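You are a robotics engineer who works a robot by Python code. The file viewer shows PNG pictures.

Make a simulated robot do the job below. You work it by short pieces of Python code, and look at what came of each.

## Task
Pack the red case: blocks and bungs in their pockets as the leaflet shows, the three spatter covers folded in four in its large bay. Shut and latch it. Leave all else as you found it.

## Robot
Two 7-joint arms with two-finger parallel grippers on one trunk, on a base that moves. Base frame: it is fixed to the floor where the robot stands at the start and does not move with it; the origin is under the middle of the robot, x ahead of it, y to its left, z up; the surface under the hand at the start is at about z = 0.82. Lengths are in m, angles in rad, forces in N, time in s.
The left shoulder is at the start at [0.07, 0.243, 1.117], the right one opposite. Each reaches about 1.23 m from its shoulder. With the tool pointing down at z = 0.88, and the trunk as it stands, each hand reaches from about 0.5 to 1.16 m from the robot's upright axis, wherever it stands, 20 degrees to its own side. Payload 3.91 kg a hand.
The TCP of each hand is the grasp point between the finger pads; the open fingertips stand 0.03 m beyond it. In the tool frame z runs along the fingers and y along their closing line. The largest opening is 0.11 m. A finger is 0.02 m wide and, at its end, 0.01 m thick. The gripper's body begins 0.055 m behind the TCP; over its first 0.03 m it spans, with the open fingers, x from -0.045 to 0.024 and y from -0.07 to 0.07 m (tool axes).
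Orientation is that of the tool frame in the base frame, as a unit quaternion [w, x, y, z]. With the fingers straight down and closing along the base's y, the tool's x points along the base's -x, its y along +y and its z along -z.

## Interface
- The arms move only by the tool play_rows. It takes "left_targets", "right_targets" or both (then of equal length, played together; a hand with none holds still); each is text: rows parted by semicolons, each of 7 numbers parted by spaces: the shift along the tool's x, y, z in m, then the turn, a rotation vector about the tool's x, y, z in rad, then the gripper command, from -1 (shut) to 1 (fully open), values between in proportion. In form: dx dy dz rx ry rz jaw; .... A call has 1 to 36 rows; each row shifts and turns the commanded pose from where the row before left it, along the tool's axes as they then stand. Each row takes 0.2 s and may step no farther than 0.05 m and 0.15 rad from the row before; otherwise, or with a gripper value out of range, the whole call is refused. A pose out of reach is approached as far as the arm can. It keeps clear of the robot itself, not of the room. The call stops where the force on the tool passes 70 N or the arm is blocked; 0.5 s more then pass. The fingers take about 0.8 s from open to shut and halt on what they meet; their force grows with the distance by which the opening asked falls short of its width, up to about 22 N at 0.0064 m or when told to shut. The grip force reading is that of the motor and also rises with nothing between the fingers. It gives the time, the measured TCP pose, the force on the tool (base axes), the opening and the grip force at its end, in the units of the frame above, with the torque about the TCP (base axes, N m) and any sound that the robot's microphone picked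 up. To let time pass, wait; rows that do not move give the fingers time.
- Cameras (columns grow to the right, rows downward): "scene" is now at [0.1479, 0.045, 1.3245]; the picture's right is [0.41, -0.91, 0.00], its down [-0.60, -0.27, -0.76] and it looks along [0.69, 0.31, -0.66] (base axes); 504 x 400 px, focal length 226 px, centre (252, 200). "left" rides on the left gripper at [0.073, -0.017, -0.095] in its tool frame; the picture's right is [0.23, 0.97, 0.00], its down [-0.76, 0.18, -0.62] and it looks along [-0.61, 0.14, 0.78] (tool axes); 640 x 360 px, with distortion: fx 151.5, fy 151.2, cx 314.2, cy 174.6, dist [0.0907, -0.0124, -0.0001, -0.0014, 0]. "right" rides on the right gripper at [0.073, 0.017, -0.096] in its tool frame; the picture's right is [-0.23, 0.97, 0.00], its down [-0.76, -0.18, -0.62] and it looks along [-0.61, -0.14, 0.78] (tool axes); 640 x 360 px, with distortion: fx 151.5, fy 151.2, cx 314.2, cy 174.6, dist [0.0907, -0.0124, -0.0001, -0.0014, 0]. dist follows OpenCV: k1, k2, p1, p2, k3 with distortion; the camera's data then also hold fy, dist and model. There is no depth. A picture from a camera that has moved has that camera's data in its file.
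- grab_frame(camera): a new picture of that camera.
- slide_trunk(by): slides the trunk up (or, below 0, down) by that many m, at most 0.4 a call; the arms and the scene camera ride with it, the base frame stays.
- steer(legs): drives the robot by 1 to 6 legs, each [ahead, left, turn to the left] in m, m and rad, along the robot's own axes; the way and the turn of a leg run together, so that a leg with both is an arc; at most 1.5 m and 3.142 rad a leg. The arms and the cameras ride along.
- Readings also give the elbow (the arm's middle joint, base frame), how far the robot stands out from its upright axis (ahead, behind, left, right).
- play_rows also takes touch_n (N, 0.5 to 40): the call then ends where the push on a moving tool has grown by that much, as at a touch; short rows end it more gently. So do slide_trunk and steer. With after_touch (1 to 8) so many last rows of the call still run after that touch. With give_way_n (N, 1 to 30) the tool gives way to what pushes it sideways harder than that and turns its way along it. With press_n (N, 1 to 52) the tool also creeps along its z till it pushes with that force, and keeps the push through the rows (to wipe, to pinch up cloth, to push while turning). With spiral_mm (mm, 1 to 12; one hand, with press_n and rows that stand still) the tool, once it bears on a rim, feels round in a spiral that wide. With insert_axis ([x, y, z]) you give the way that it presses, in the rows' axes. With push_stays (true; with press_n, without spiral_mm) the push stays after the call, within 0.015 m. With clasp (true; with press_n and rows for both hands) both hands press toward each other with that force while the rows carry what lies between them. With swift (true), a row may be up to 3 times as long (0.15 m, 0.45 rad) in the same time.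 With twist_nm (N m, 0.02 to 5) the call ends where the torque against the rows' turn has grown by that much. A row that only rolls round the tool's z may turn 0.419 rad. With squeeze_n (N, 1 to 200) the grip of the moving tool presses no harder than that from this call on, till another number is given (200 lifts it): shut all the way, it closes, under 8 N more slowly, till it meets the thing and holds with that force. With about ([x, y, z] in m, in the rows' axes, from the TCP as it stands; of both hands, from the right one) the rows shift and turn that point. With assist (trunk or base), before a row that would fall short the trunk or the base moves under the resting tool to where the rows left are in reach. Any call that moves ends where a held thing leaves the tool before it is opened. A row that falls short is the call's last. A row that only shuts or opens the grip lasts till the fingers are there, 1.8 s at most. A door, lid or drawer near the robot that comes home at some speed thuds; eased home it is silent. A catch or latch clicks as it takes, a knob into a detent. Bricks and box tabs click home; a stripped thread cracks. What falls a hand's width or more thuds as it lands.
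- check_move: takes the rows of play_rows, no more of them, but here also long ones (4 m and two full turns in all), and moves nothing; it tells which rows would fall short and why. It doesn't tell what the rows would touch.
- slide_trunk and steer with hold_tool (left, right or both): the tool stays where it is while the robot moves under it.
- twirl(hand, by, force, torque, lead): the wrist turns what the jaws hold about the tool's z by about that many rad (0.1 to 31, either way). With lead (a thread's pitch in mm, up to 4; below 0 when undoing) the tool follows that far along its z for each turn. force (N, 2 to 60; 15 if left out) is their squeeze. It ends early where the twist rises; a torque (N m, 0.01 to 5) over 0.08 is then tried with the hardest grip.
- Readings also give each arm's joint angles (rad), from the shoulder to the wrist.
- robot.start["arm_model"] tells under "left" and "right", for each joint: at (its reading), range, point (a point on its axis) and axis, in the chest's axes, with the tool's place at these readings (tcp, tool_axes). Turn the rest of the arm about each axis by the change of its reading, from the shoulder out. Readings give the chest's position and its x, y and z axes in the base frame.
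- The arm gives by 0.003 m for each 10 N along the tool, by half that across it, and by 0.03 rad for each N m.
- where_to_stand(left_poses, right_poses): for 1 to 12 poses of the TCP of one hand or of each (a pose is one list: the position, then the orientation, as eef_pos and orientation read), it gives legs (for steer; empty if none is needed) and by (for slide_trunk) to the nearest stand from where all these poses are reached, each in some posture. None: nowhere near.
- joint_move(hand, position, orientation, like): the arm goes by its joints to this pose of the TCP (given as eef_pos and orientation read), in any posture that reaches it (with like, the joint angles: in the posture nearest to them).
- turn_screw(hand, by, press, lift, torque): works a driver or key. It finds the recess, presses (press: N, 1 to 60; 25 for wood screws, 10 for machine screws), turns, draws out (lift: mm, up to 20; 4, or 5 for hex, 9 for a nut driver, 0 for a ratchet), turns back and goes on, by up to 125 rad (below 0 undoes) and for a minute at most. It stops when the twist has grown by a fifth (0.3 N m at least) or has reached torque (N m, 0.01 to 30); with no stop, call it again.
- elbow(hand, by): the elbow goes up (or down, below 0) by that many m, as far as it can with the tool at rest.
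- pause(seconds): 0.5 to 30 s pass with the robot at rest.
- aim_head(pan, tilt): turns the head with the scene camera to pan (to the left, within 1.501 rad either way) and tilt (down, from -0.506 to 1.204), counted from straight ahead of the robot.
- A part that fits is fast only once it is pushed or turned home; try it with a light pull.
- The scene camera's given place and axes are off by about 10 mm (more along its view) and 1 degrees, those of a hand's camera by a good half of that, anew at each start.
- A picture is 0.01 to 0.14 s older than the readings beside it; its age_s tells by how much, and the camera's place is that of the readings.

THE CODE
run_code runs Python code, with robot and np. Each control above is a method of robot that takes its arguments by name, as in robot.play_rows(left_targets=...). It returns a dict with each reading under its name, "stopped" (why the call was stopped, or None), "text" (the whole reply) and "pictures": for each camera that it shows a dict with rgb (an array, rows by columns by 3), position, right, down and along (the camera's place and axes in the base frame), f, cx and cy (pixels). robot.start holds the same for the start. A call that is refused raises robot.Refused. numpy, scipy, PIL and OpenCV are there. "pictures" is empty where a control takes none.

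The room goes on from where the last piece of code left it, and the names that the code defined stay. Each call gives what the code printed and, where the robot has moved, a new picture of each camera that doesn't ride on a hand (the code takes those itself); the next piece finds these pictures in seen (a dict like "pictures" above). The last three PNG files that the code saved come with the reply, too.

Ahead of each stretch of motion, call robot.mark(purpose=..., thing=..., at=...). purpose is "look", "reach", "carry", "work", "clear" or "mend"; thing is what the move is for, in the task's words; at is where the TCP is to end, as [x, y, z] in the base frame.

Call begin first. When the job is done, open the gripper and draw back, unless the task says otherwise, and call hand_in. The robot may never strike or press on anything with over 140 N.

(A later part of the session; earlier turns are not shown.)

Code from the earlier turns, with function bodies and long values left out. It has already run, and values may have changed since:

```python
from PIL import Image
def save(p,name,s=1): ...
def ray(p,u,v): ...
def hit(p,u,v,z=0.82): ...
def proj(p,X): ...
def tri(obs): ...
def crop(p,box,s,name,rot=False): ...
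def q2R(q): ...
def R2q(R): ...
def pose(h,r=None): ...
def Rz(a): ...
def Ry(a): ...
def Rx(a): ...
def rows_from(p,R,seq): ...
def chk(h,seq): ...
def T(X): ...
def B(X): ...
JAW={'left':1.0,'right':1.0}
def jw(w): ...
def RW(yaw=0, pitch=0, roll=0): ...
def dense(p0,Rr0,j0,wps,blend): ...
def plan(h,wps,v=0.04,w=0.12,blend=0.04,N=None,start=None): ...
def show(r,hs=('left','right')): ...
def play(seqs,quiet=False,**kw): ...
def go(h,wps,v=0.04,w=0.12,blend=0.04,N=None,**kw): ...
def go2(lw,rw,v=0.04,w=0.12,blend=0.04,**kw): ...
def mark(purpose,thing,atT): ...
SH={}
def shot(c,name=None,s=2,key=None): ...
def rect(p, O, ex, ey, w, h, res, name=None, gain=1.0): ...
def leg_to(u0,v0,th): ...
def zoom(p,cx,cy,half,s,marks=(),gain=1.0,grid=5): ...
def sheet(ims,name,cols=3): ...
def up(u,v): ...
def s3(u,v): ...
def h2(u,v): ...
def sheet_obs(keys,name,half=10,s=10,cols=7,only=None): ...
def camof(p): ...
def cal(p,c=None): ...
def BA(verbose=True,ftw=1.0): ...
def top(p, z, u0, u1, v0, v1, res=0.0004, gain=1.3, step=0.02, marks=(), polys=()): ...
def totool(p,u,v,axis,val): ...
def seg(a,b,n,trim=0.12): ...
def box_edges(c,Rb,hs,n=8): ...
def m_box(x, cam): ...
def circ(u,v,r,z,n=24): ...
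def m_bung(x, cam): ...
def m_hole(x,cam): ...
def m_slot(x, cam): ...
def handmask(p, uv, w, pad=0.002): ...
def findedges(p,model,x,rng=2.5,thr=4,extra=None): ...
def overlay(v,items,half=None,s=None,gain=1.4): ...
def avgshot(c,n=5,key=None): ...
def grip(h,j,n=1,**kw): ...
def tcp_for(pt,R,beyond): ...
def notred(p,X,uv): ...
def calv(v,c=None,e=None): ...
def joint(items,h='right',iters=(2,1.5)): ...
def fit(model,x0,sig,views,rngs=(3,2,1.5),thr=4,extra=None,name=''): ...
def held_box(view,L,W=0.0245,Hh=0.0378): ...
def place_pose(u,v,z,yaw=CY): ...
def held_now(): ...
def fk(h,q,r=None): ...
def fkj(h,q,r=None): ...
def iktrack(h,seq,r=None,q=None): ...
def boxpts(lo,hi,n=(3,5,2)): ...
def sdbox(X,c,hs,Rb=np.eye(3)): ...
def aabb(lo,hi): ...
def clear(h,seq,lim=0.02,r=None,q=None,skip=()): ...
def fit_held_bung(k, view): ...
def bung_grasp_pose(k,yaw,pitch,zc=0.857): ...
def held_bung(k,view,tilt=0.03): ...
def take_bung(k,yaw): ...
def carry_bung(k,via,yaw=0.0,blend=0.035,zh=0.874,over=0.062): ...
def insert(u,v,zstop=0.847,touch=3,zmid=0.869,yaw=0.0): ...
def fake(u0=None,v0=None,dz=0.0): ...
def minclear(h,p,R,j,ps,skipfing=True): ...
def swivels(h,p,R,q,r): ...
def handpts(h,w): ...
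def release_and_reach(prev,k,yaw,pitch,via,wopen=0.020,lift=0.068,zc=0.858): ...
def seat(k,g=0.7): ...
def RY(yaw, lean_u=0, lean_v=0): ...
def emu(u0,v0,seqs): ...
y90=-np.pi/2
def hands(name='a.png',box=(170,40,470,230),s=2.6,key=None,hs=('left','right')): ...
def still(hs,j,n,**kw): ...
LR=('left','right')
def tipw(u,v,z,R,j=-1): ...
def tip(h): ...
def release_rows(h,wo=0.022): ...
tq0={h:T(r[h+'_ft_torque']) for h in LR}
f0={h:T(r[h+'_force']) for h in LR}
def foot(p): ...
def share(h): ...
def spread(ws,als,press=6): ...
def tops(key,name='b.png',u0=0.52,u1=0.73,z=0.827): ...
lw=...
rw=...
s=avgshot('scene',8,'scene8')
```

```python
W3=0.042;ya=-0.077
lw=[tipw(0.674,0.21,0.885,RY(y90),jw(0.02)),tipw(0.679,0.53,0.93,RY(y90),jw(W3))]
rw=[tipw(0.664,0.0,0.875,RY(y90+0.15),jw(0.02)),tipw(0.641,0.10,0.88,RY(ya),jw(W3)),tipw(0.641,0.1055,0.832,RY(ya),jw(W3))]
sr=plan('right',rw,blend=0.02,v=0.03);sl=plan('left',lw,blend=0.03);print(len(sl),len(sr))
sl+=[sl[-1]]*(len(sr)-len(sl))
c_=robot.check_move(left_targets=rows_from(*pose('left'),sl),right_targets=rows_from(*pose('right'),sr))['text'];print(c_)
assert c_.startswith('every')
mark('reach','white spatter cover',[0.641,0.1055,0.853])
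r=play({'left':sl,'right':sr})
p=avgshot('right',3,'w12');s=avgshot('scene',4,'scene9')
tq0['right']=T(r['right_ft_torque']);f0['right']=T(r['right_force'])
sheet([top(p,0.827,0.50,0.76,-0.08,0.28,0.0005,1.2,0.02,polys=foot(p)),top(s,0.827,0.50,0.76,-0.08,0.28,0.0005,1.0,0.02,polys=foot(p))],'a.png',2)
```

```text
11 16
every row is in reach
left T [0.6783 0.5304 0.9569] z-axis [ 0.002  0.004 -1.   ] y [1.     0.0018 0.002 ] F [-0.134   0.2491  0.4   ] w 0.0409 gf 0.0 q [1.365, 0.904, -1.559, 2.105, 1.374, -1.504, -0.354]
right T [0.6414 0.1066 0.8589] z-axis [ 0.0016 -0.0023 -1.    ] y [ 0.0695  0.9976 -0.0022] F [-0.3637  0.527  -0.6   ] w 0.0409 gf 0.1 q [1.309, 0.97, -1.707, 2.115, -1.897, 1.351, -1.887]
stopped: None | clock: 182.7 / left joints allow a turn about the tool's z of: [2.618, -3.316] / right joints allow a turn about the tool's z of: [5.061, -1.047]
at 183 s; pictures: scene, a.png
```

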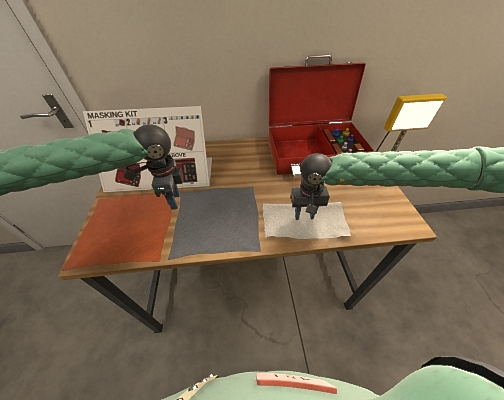

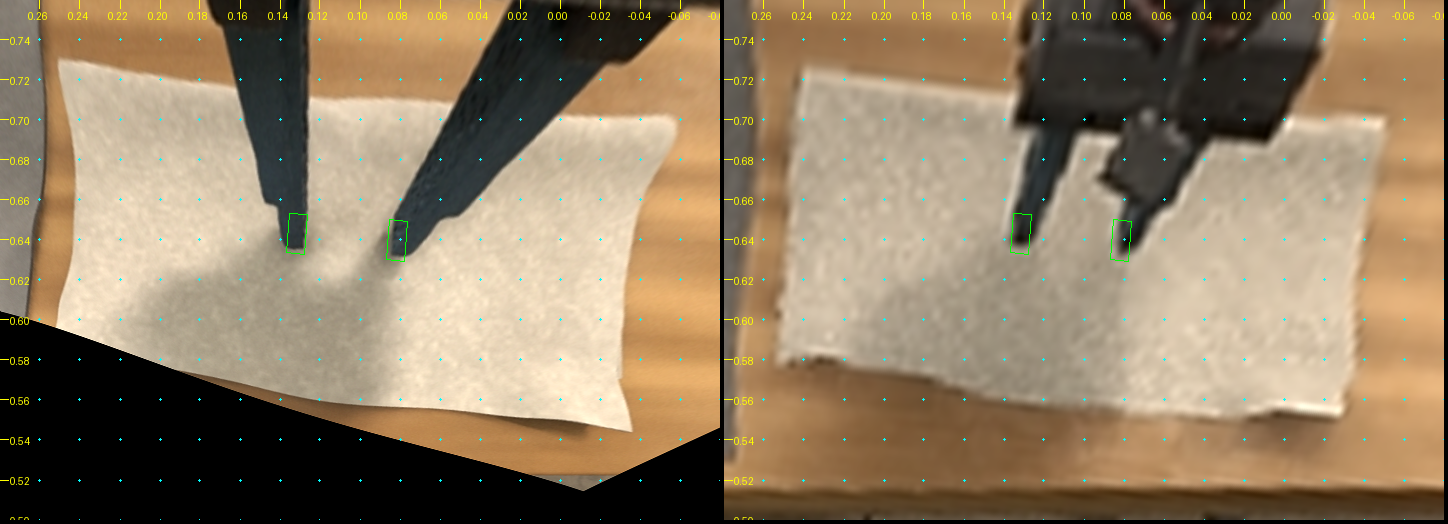

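```python
mark('work','white spatter cover',[0.641,0.105,0.853])
tp,tR=pose('right');q_=(tp+B([0,-0.0015,-0.004]),tR,JAW['right'])
r=play({'right':[q_]*6},press_n=10);print(share('right'))
r=still(('right',),-1,1,press_n=10)
p=avgshot('right',3,'w13');s=avgshot('scene',4,'scene10')
crop(p,(120,0,520,240),3.5,'a.png',True)
sheet([top(s,0.827,0.50,0.76,-0.08,0.28,0.0005,1.0,0.02)],'b.png',1)
```

```text
right T [0.6414 0.1054 0.8521] z-axis [ 0.002  -0.0004 -1.    ] y [ 0.0695  0.9976 -0.0002] F [-2.165  -0.6023  8.4   ] w 0.0409 gf 0.1 q [1.299, 0.969, -1.709, 2.107, -1.906, 1.342, -1.892]
stopped: None | clock: 184.0 / right joints allow a turn about the tool's z of: [5.061, -1.047]
tip [0.6415 0.1054 0.8248] F [-1.8 -1.1  9. ] centre of load du 0.0006 dv 0.0107
right T [0.642  0.1049 0.8521] z-axis [ 0.0043  0.0012 -1.    ] y [0.0715 0.9974 0.0015] F [-2.0216 -1.1675 10.4   ] w 0.0024 gf 21.6 q [1.297, 0.97, -1.705, 2.107, -1.906, 1.34, -1.892]
stopped: None | clock: 186.2 / right joints allow a turn about the tool's z of: [5.061, -1.047]
at 186 s; pictures: scene, a.png, b.png
```

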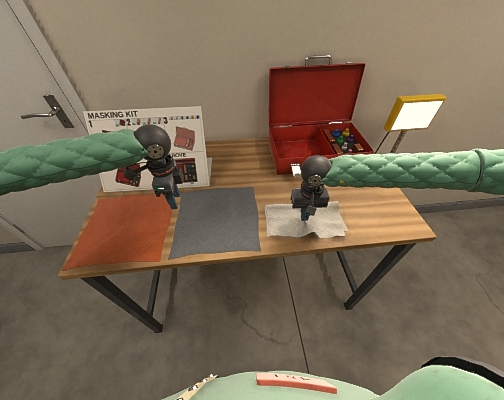

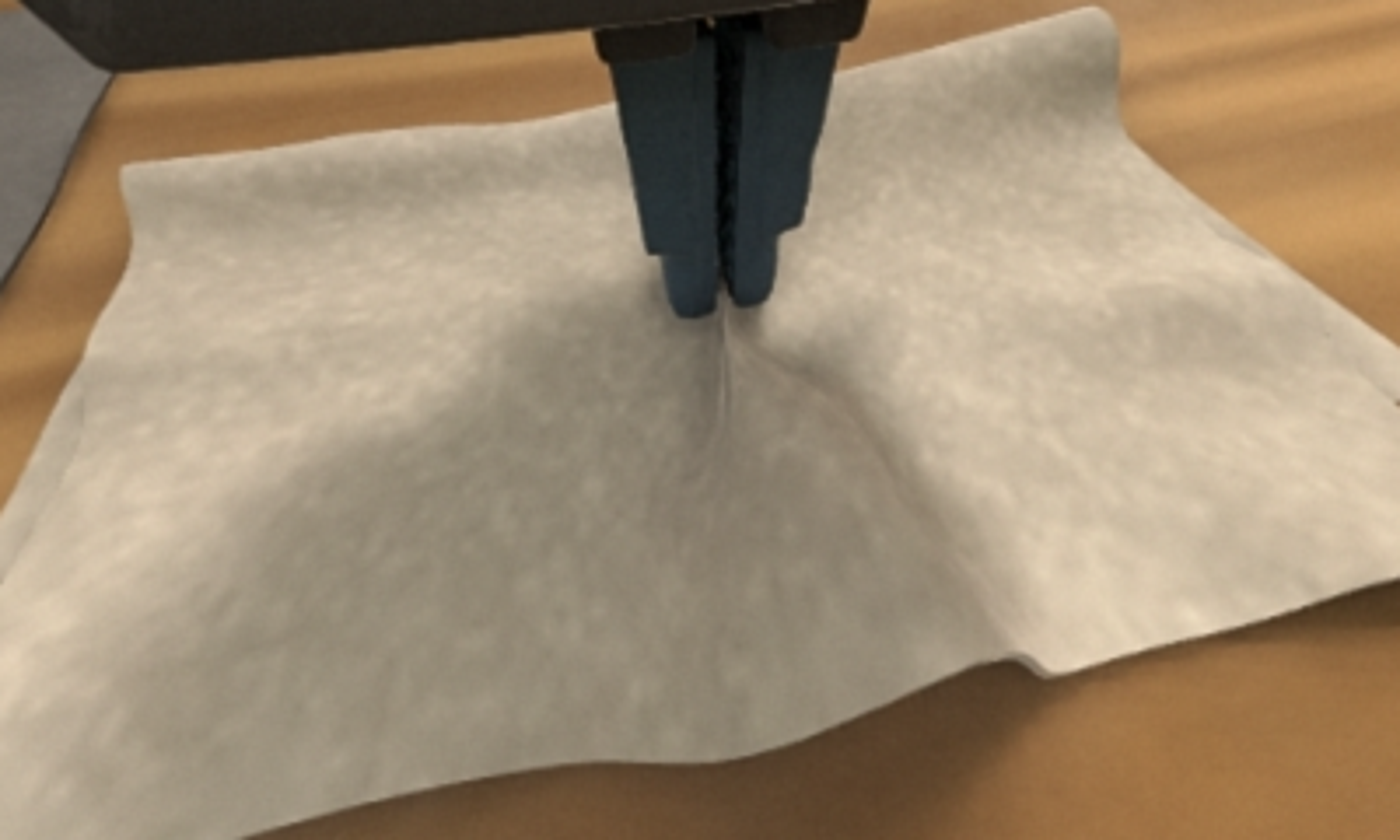

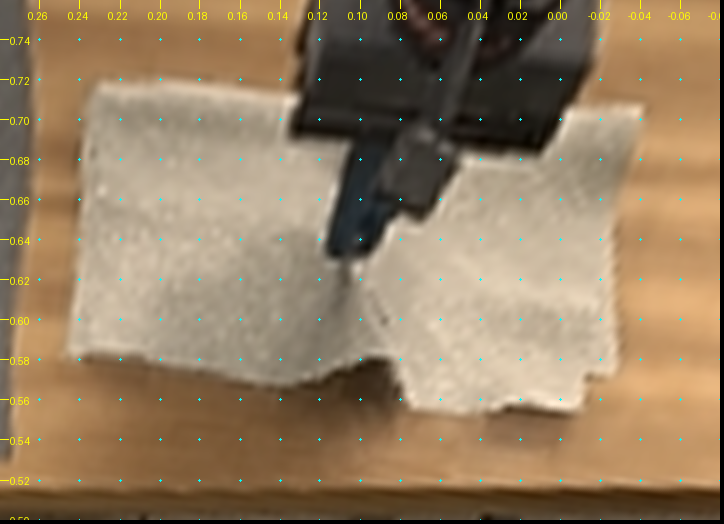

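```python
tp,tR=pose('right')
mark('carry','white spatter cover',[1.0,-0.015,0.875])
r=go('right',[(tp+[0,0,0.04],tR,-1)],v=0.015)
p=avgshot('right',3,'w14');s=avgshot('scene',6,'scene11')
crop(p,(120,0,520,240),2.5,'a.png',True)
crop(s,(255,180,365,255),9,'b.png')
```

```text
right T [0.641  0.1051 0.8885] z-axis [ 0.0043  0.0012 -1.    ] y [0.0715 0.9974 0.0015] F [-0.2873  0.0864 -0.4   ] w 0.0024 gf 21.6 q [1.332, 0.986, -1.676, 2.142, -1.861, 1.382, -1.888]
stopped: None | clock: 187.7 / right joints allow a turn about the tool's z of: [4.887, -1.047]
at 188 s; pictures: scene, a.png, b.png
```

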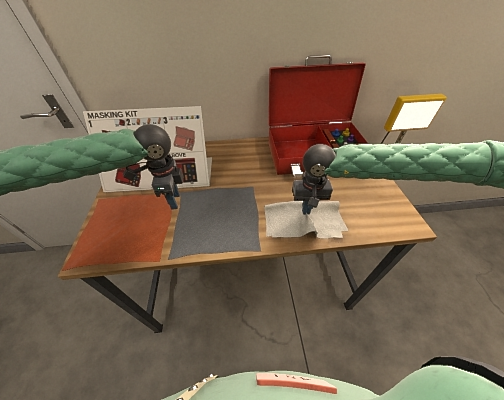

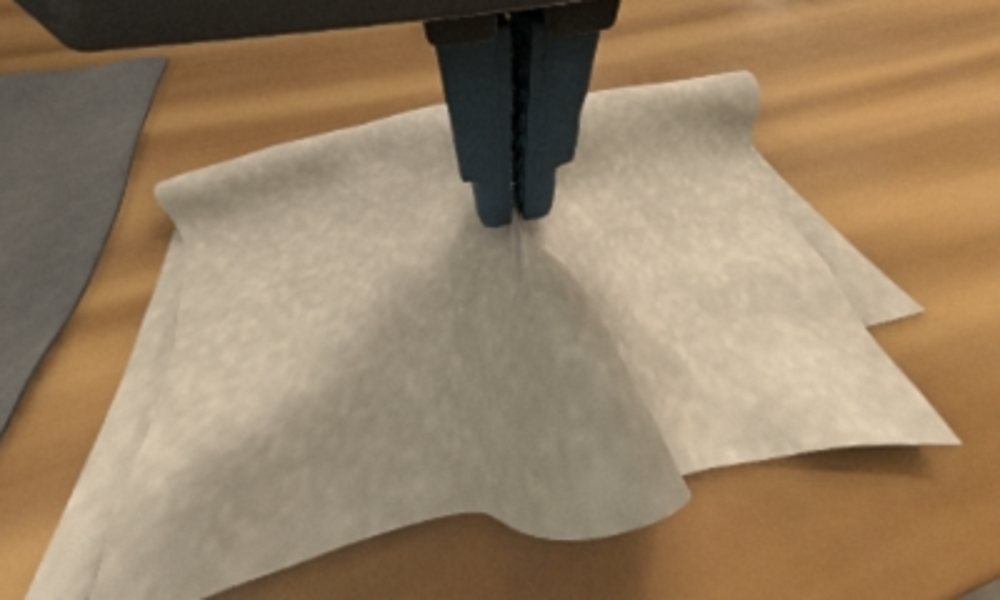

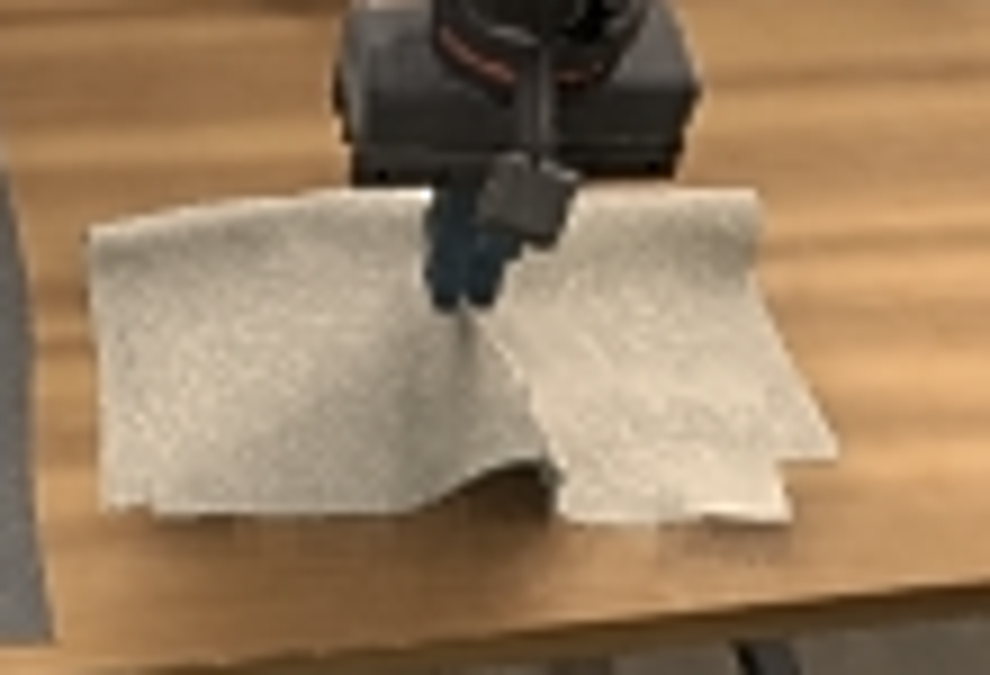

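```python
mark('mend','white spatter cover',[0.651,0.105,0.853])
r=go('right',[tipw(0.654,0.105,0.85,RY(-0.04)),tipw(0.651,0.105,0.829,RY(-0.04))],v=0.012,blend=0.005)
tp,tR=pose('right')
r=play({'right':[(tp,tR,-1)]*3+[(tp,tR,jw(w)) for w in(0.015,0.03,0.045,0.06,0.075,0.09,0.1,0.1)]},press_n=4)
p=avgshot('right',3,'w15');s=avgshot('scene',6,'scene12')
crop(p,(120,0,520,240),2.5,'a.png',True)
sheet([top(p,0.827,0.50,0.76,-0.08,0.28,0.0005,1.2,0.02,polys=foot(p)),top(s,0.827,0.50,0.76,-0.08,0.28,0.0005,1.0,0.02,polys=foot(p))],'b.png',2)
```

```text
right T [0.6508 0.1046 0.856 ] z-axis [-0.0026 -0.0036 -1.    ] y [ 0.0433  0.9991 -0.0037] F [-0.6704  0.2015 -0.4   ] w 0.0024 gf 22.4 q [1.297, 0.963, -1.691, 2.093, -1.892, 1.354, -1.934]
stopped: None | clock: 189.8 / right joints allow a turn about the tool's z of: [5.061, -1.047]
right T [0.6509 0.1035 0.8523] z-axis [ 0.002  -0.0003 -1.    ] y [ 0.0453  0.999  -0.0002] F [-0.393  -0.6128  3.2   ] w 0.099 gf 0.1 q [1.29, 0.965, -1.691, 2.089, -1.901, 1.347, -1.934]
stopped: None | clock: 193.9 / right joints allow a turn about the tool's z of: [5.061, -1.047]
at 194 s; pictures: scene, a.png, b.png
```

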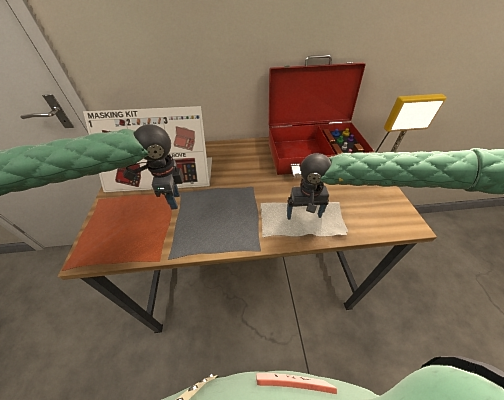

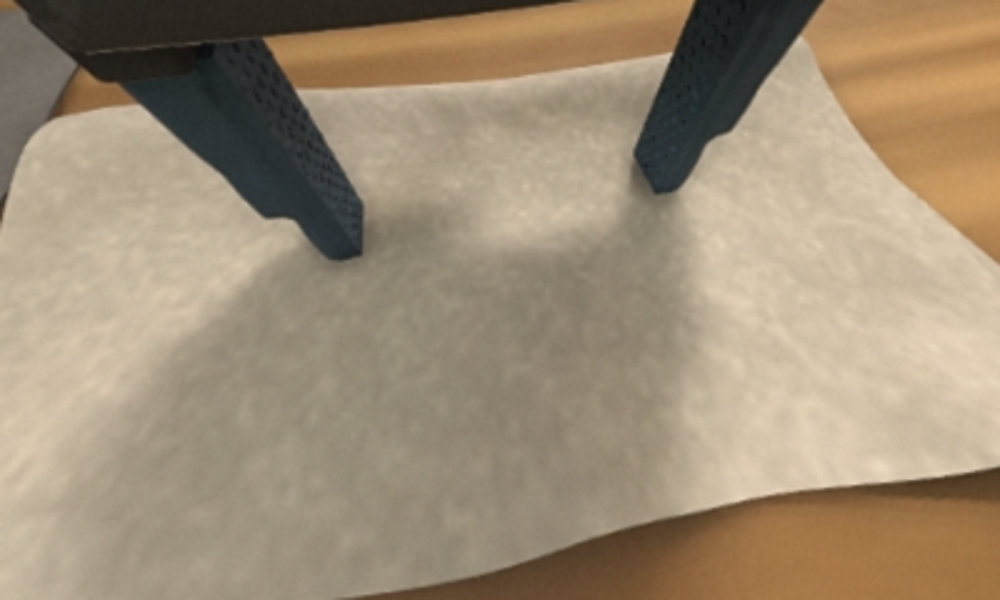

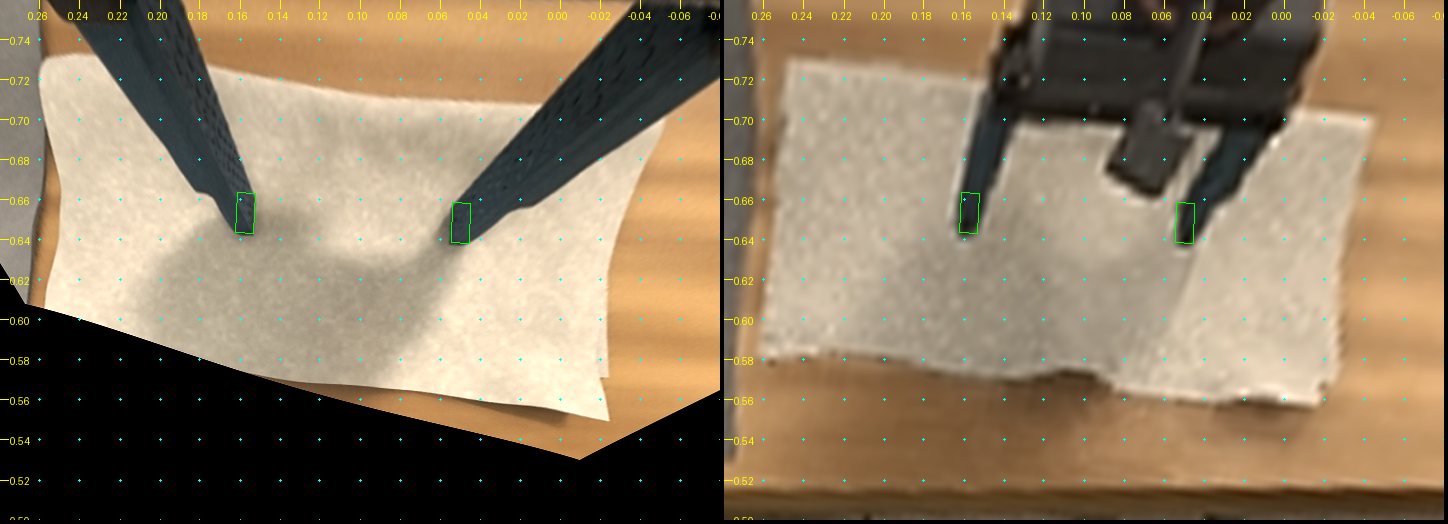

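```python
mark('work','white spatter cover',[0.651,0.105,0.853])
r=still(('right',),None,3,press_n=20);print(share('right'))
r=still(('right',),-1,1,press_n=20)
p=avgshot('right',3,'w16');s=avgshot('scene',6,'scene13')
crop(p,(120,0,520,240),3,'a.png',True)
crop(s,(255,180,365,255),9,'b.png')
```

```text
right T [0.6512 0.1041 0.852 ] z-axis [ 0.0039 -0.0007 -1.    ] y [ 0.0433  0.9991 -0.0005] F [-3.9287 -2.9959 22.5   ] w 0.099 gf 0.1 q [1.288, 0.963, -1.689, 2.084, -1.901, 1.346, -1.937]
stopped: None | clock: 194.8 / right joints allow a turn about the tool's z of: [5.061, -1.047]
tip [0.6514 0.1041 0.8247] F [-3.6 -3.5 23.1] centre of load du -0.0011 dv 0.0094
right T [0.6515 0.104  0.8522] z-axis [ 0.0013 -0.0043 -1.    ] y [ 0.0433  0.9991 -0.0042] F [-1.3325 -2.0011 20.6   ] w 0.0115 gf 22.3 q [1.286, 0.962, -1.688, 2.084, -1.901, 1.351, -1.939]
stopped: None | clock: 197.7 / right joints allow a turn about the tool's z of: [5.061, -1.047]
at 198 s; pictures: scene, a.png, b.png
```

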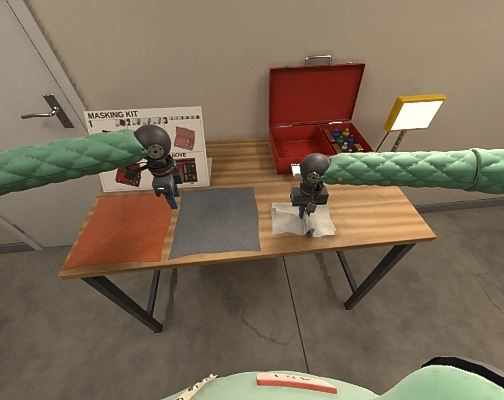

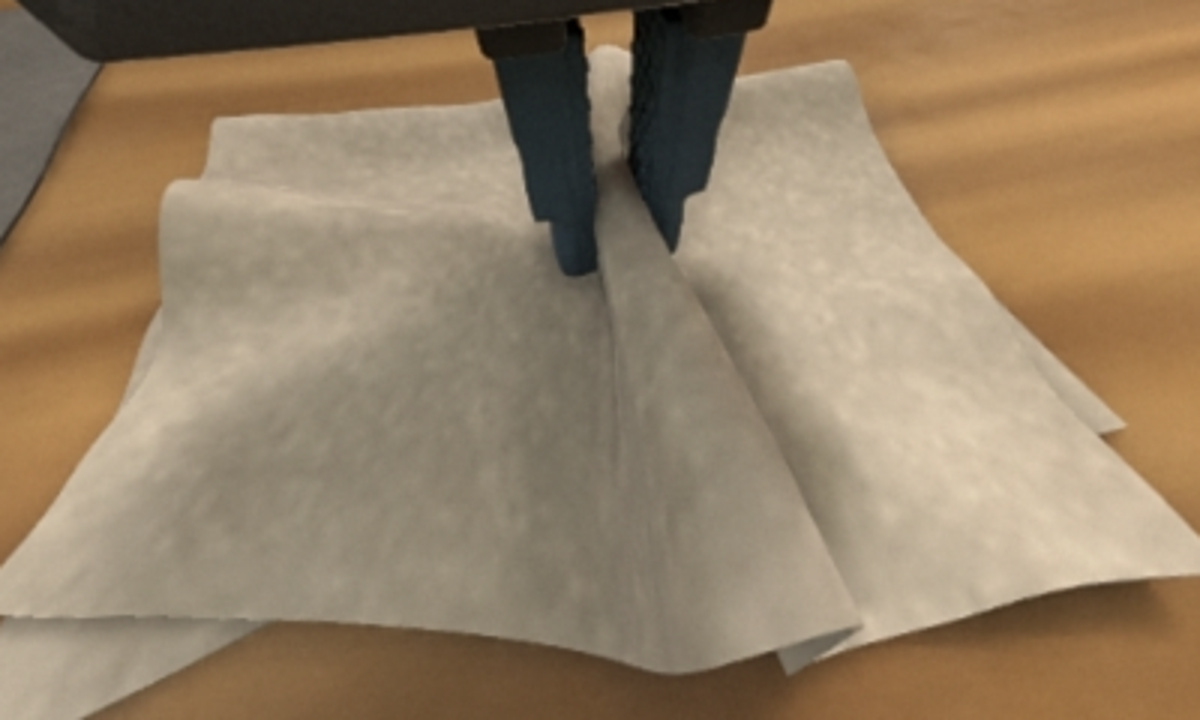

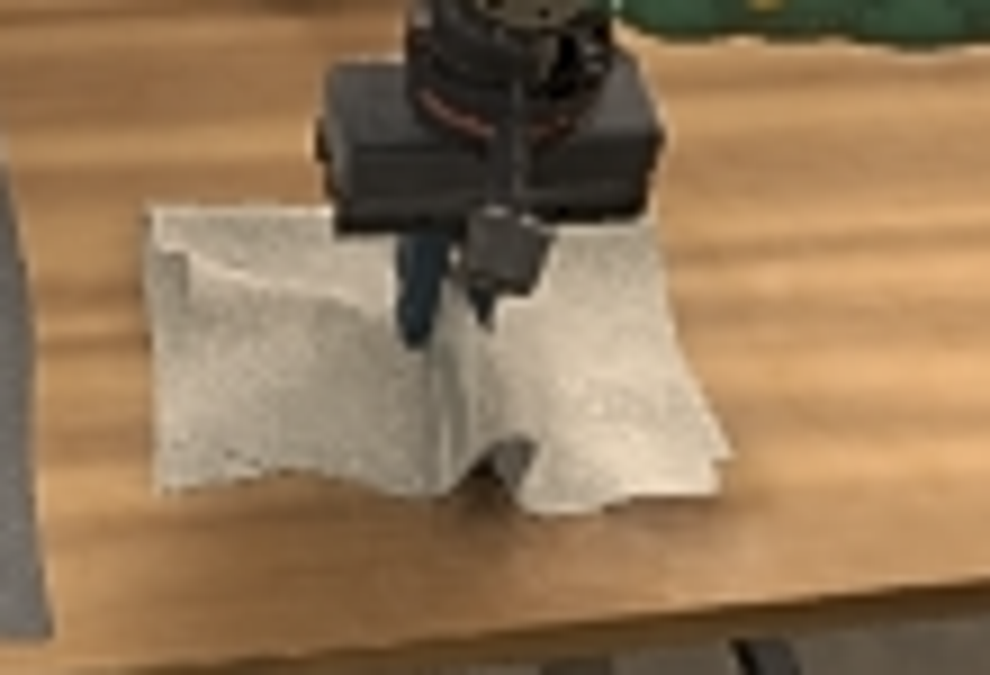

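```python
p=avgshot('right',8,'w16');q=dict(p);q['rgb']=np.clip((p['rgb'].astype(float)-20)*1.7,0,255).astype(np.uint8)
crop(q,(220,0,420,235),4.5,'a.png',True)
pl_=avgshot('left',6,'w16l');crop(pl_,(200,120,440,230),6,'b.png',True)
```

```text
at 198 s; pictures: a.png, b.png
```

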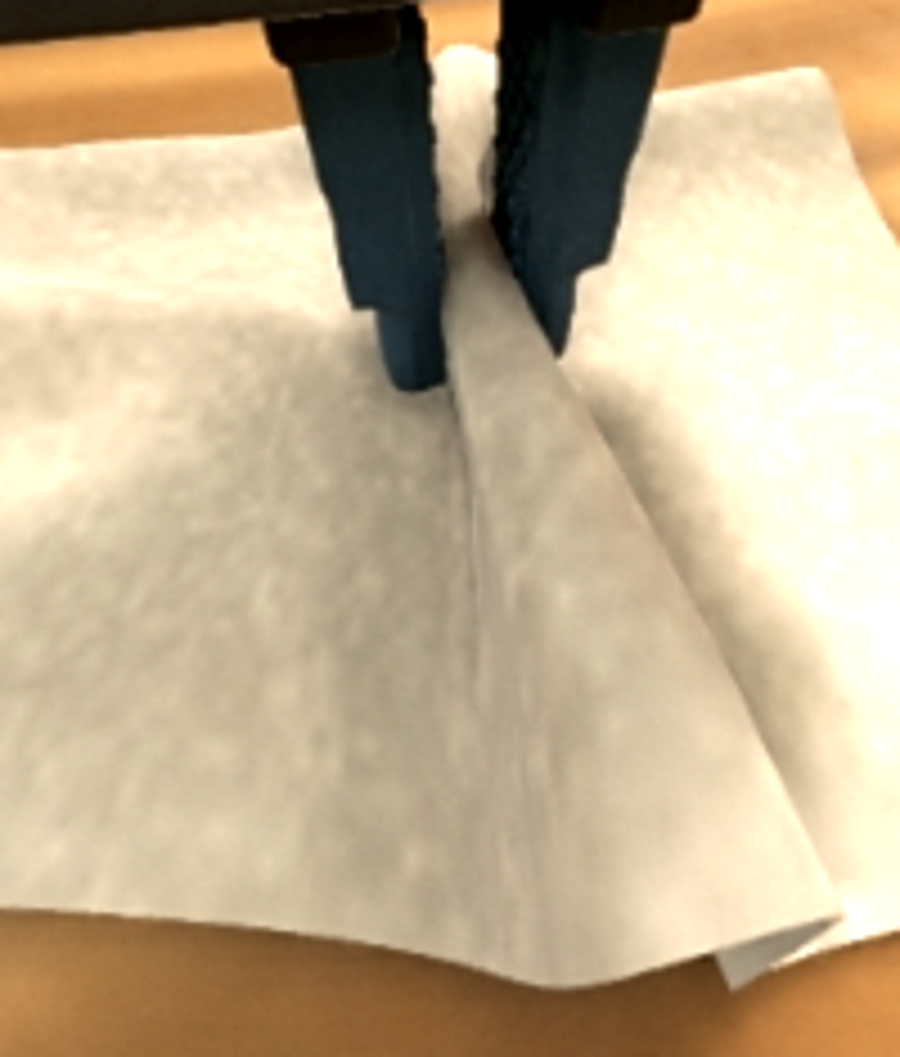

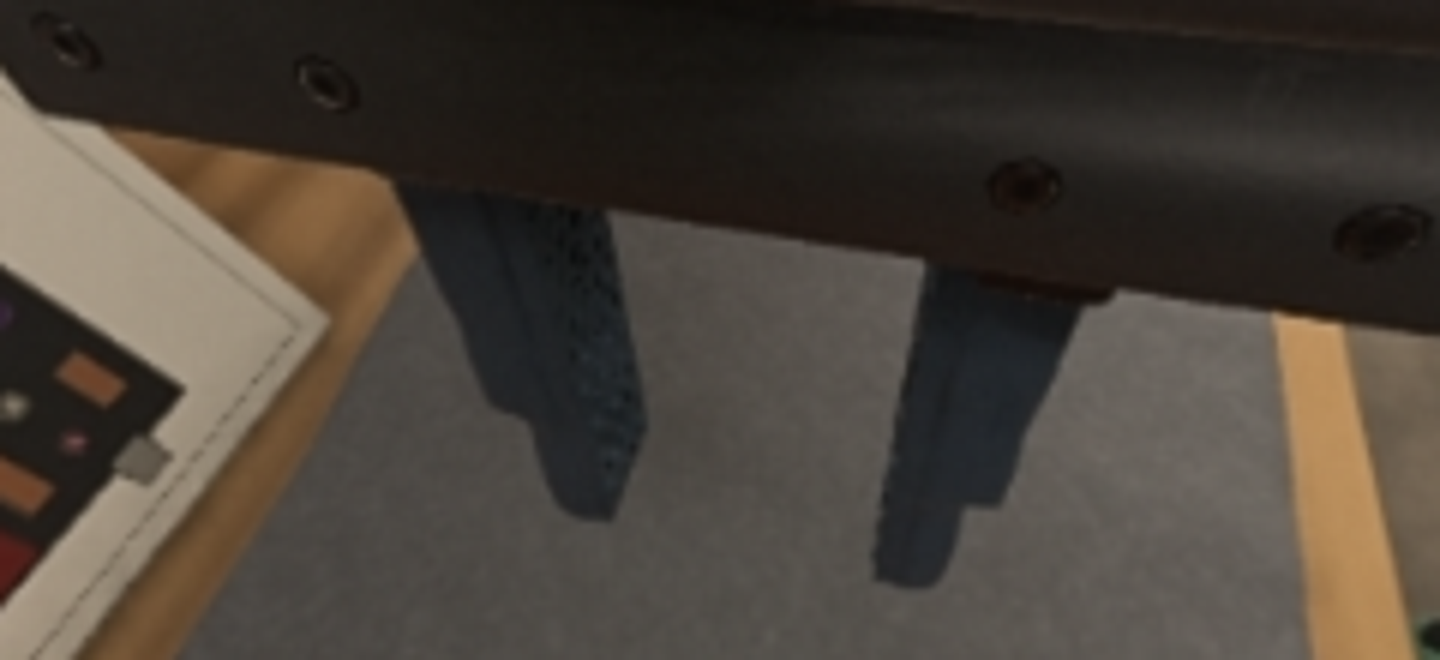

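```python
mark('carry','white spatter cover',[1.0,-0.0,0.875])
r=go('right',[tipw(0.6515,0.104,0.885,RY(-0.04))],v=0.018)
p=avgshot('right',4,'w17');s=avgshot('scene',6,'scene14')
crop(p,(140,0,500,240),3,'a.png',True)
crop(s,(255,170,365,250),9,'b.png')
```

```text
right T [0.6512 0.1047 0.9046] z-axis [ 0.0016 -0.0023 -1.    ] y [ 0.0413  0.9991 -0.0022] F [-0.7661  0.2303 -0.9   ] w 0.0042 gf 22.2 q [1.337, 0.983, -1.644, 2.129, -1.836, 1.414, -1.936]
stopped: None | clock: 199.3 / right joints allow a turn about the tool's z of: [5.061, -1.047]
at 199 s; pictures: scene, a.png, b.png
```

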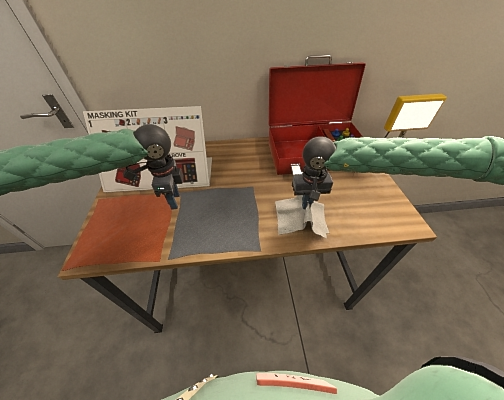

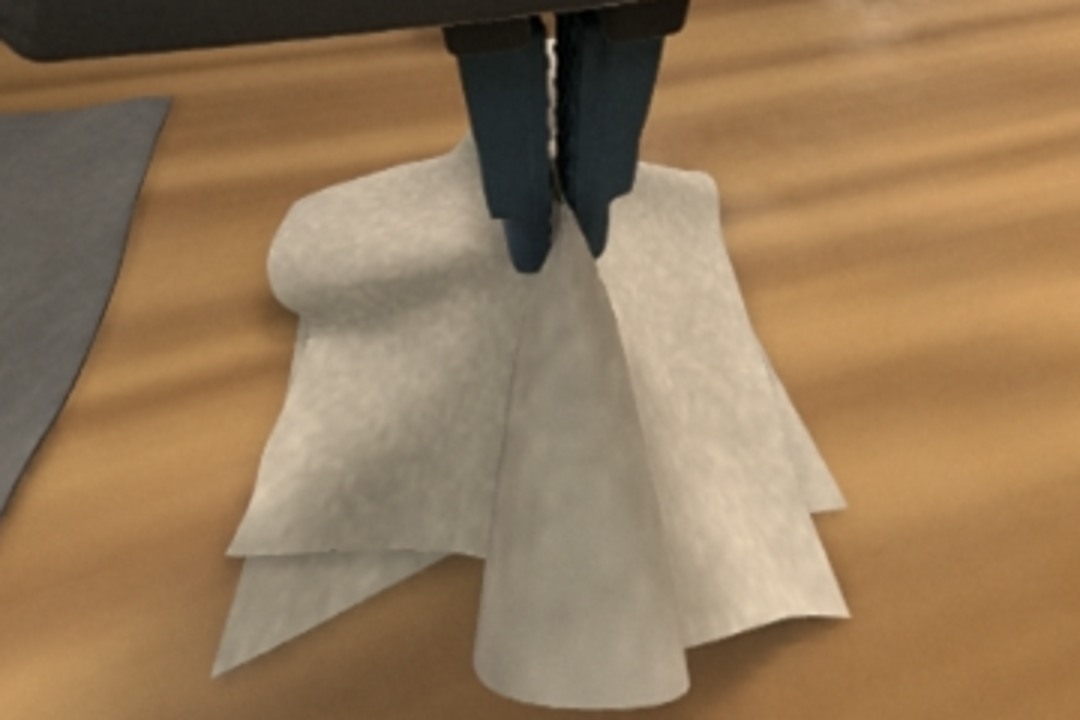

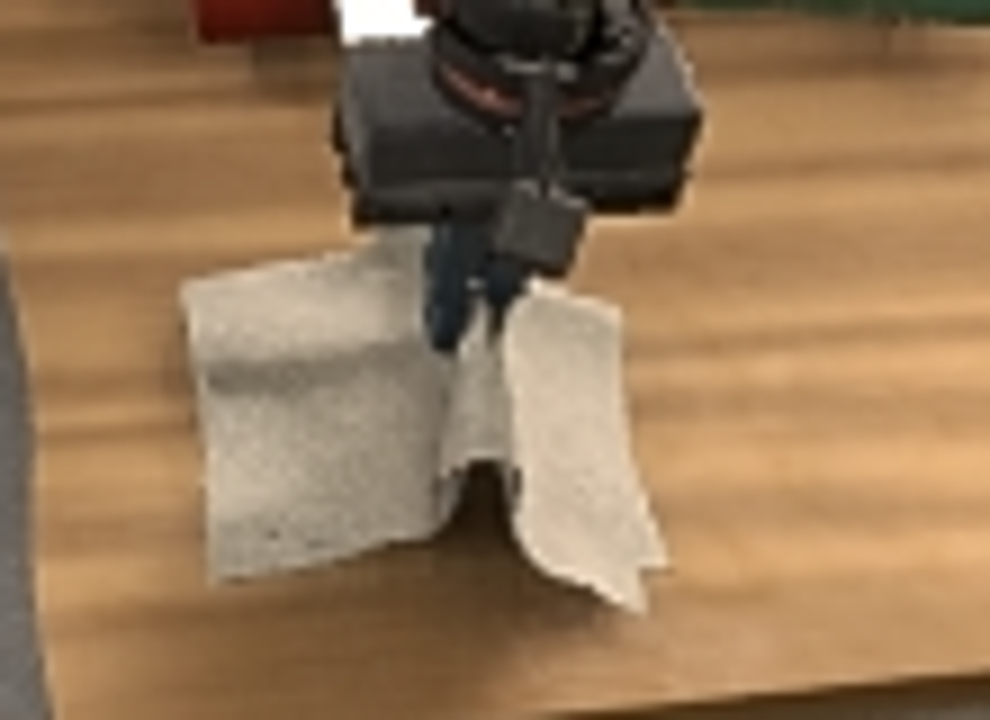

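```python
r=go('right',[tipw(0.66,0.10,0.975,RY(-0.02))],v=0.025)
p=avgshot('right',4,'w18');s=avgshot('scene',6,'scene15')
crop(p,(160,20,480,240),3.5,'a.png',True)
crop(s,(265,150,375,250),9,'b.png')
```

```text
right T [0.6595 0.0996 1.0031] z-axis [-0.0079  0.0012 -1.    ] y [0.015  0.9999 0.0011] F [-0.6416  0.2973 -0.9   ] w 0.0042 gf 21.9 q [1.447, 1.004, -1.569, 2.155, -1.684, 1.52, -1.981]
stopped: None | clock: 200.9 / right joints allow a turn about the tool's z of: [4.887, -0.873]
at 201 s; pictures: scene, a.png, b.png
```

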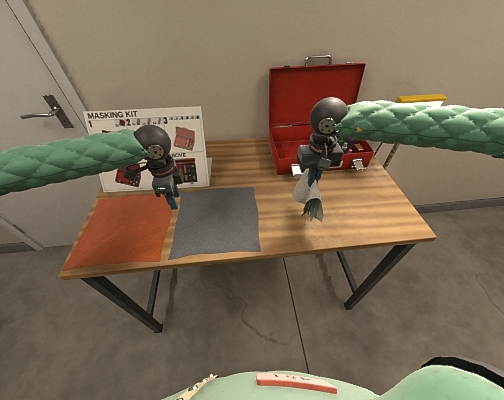

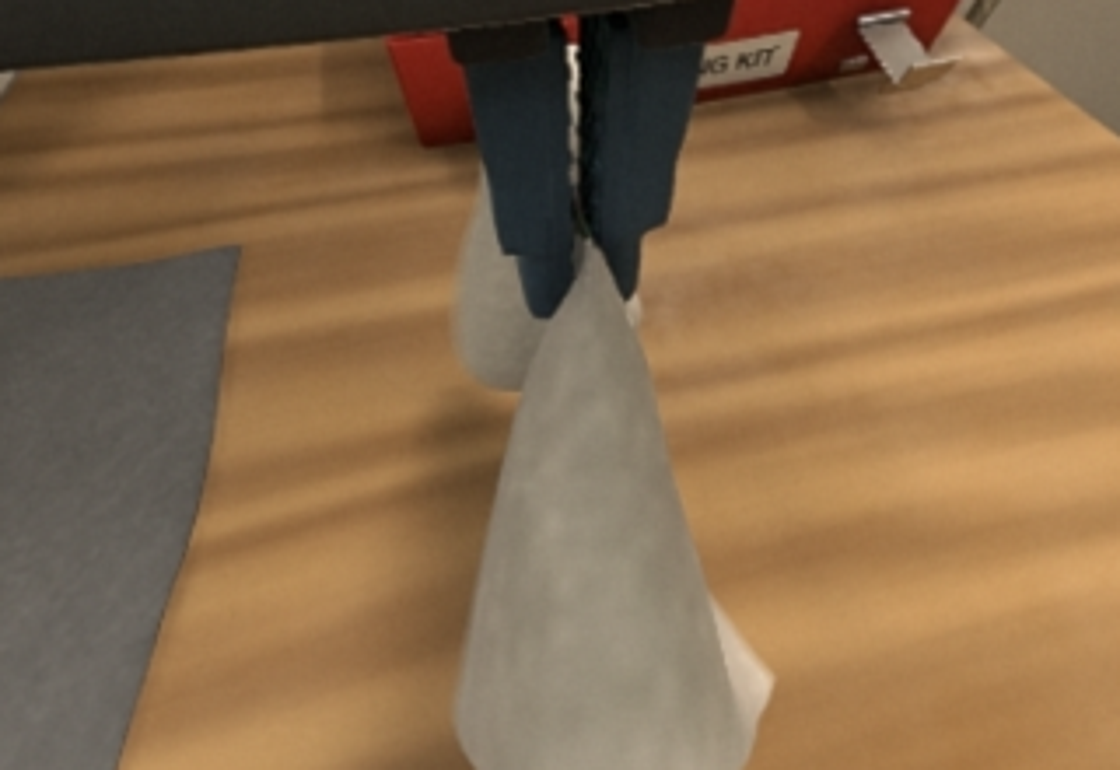

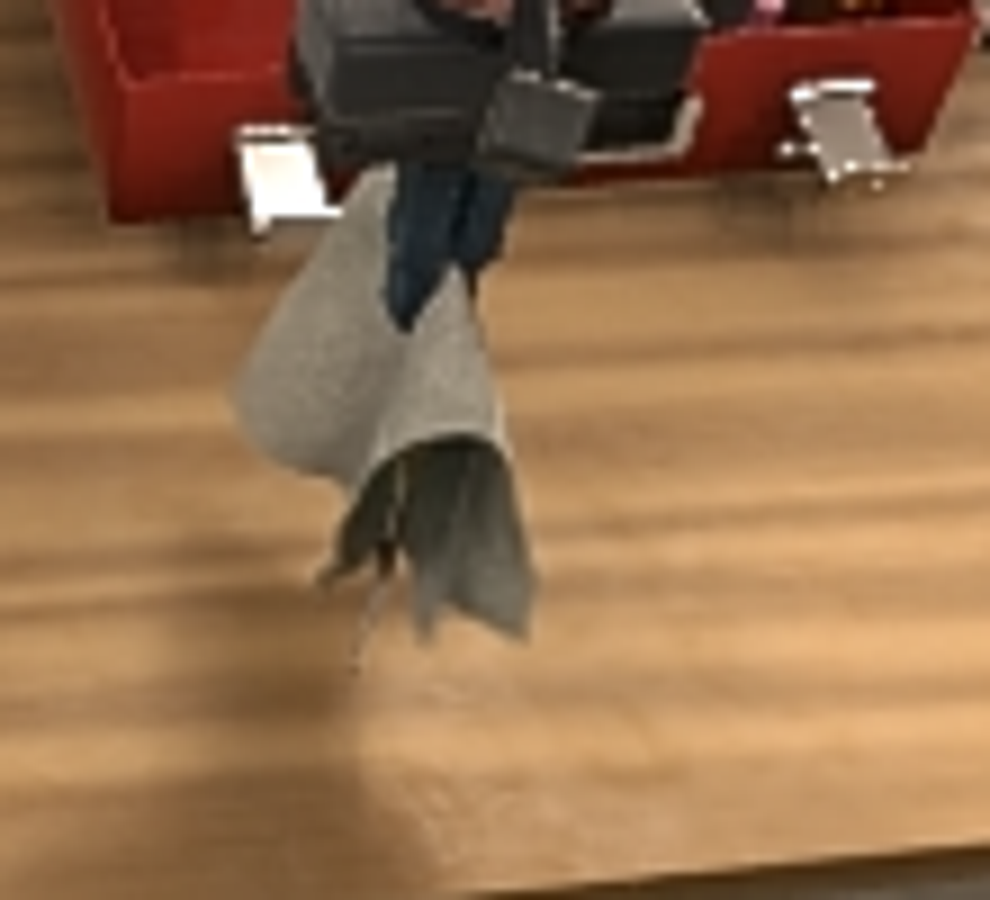

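```python
def atv(p,u,v,axis,val):
    p=cal(p);o=T(p['position']);d=T(ray(p,u,v));return o+d*(val-o[axis])/d[axis]
for nm,(a,b) in {'bl':(355,668),'tl':(320,580),'br':(425,640),'tr':(525,640),'lobe':(235,400)}.items():
    uv=(265+a/9-.5,150+b/9-.5);print(nm,[atv(s,*uv,0,uu).round(3) for uu in(0.60,0.64,0.70)])
print('floor',atv(SH['h_short'],*up(220,531),0,1.118),atv(SH['h_short'],*up(220,531),1,0.154),atv(SH['h_short'],*up(490,484),0,1.118))
wps=[tipw(0.74,0.10,1.06,RY(0)),tipw(1.01,0.10,1.07,RY(0)),tipw(1.013,0.112,0.99,RY(0))]
sq=plan('right',wps,v=0.03,blend=0.04);clear('right',sq,0.03);c_=chk('right',sq);print(c_)
assert c_.startswith('every')
r=play({'right':sq})
p=avgshot('right',4,'w19');s=avgshot('scene',6,'scene16')
crop(p,(120,0,520,240),3,'a.png',True)
crop(s,(260,85,370,185),9,'b.png')
```

```text
bl [array([0.6  , 0.12 , 0.852]), array([0.64 , 0.1  , 0.794]), array([0.7  , 0.07 , 0.707])]
tl [array([0.6  , 0.142, 0.907]), array([0.64 , 0.123, 0.855]), array([0.7  , 0.096, 0.776])]
br [array([0.6  , 0.096, 0.866]), array([0.64 , 0.074, 0.809]), array([0.7  , 0.04 , 0.724])]
tr [array([0.6  , 0.057, 0.86 ]), array([0.64 , 0.031, 0.802]), array([ 0.7  , -0.008,  0.717])]
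lobe [array([0.6  , 0.183, 1.004]), array([0.64 , 0.169, 0.96 ]), array([0.7  , 0.148, 0.895])]
floor [1.118  0.1529 0.8266] [1.1189 0.154  0.826 ] [ 1.118  -0.0038  0.8259]
right 17 rows; near: {} ik err 0.0001 elbow [ 0.5791 -0.1525  1.2309] q [ 1.5   0.53 -1.54  1.17 -1.63  1.54 -2.52]
every row is in reach
right T [1.0136 0.1105 1.0184] z-axis [ 0.004  -0.0006 -1.    ] y [ 0.0051  1.     -0.0006] F [-0.4213  0.3355 -0.6   ] w 0.0042 gf 22.1 q [1.504, 0.546, -1.539, 1.183, -1.63, 1.534, -2.506]
stopped: None | clock: 206.7 / right joints allow a turn about the tool's z of: [5.585, -0.349]
at 207 s; pictures: scene, a.png, b.png
```

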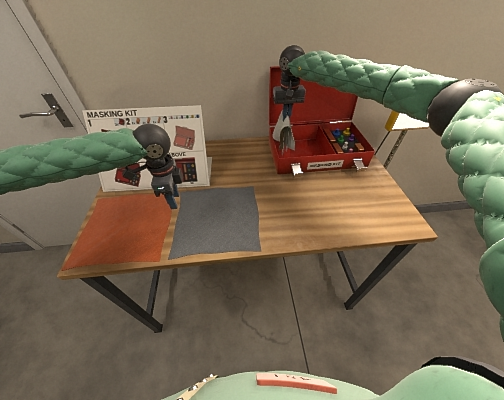

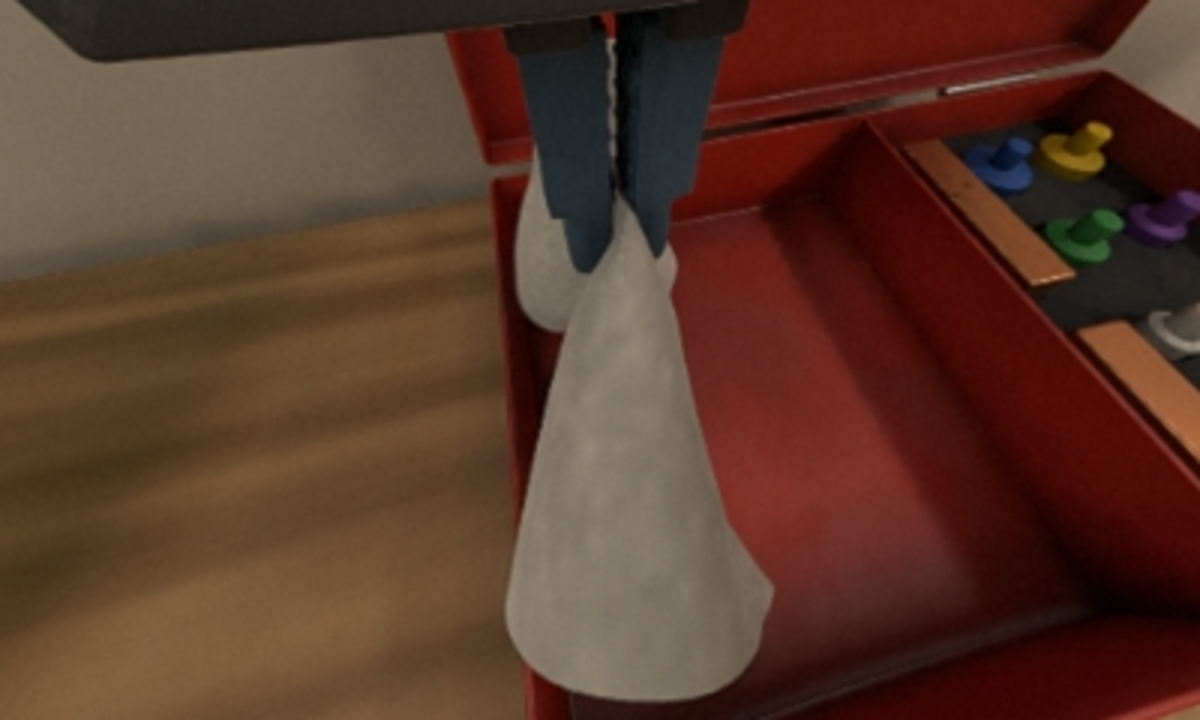

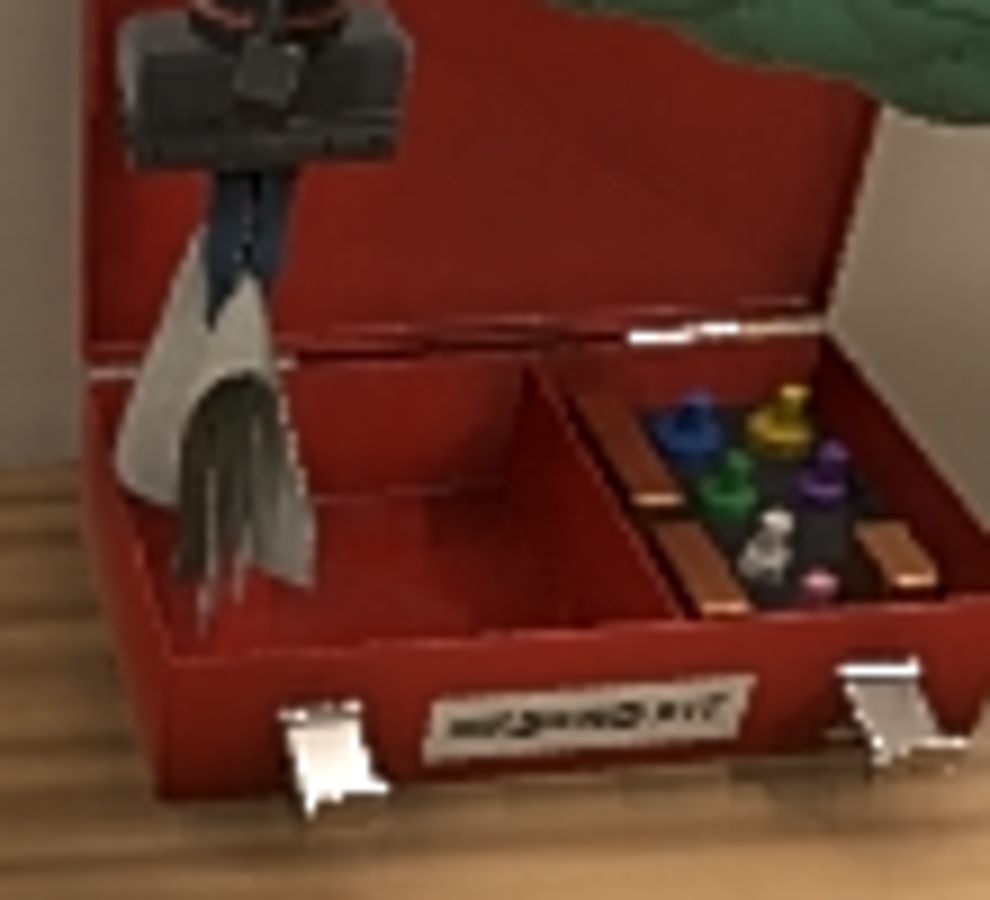

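```python
def bayview(key,box=(120,0,520,240)):
    p=avgshot('right',4,key);s=avgshot('scene',6,key+'s')
    im=Image.fromarray(np.clip(p['rgb']*1.25,0,255).astype(np.uint8)).crop(box);im=im.resize((int(im.width*2.3),int(im.height*2.3)),Image.BICUBIC).rotate(180)
    im2=Image.fromarray(s['rgb']).crop((262,105,352,185)).resize((630,560),Image.BICUBIC)
    o=Image.new('RGB',(im.width+634,max(im.height,560)));o.paste(im,(0,0));o.paste(im2,(im.width+4,0));o.save('a.png')
wps=[tipw(1.015,0.088,0.945,RY(0,0,0.6))]
sq=plan('right',wps,v=0.015,w=0.1);clear('right',sq,0.03);c_=chk('right',sq);print(c_)
assert c_.startswith('every')
r=play({'right':sq});bayview('w20')
```

```text
right 8 rows; near: {} ik err 0.0000 elbow [ 0.5357 -0.2041  1.1441] q [ 1.29  0.65 -1.29  1.1  -1.26  1.34 -2.8 ]
every row is in reach
right T [1.015  0.0733 0.967 ] z-axis [-0.0007  0.5641 -0.8257] y [-0.0019  0.8257  0.5641] F [ 0.4406  0.0764 -0.2   ] w 0.0042 gf 22.0 q [1.286, 0.646, -1.29, 1.096, -1.26, 1.328, -2.808]
stopped: None | clock: 210.8 / right joints allow a turn about the tool's z of: [6.283, -0.175]
at 211 s; pictures: scene, a.png
```

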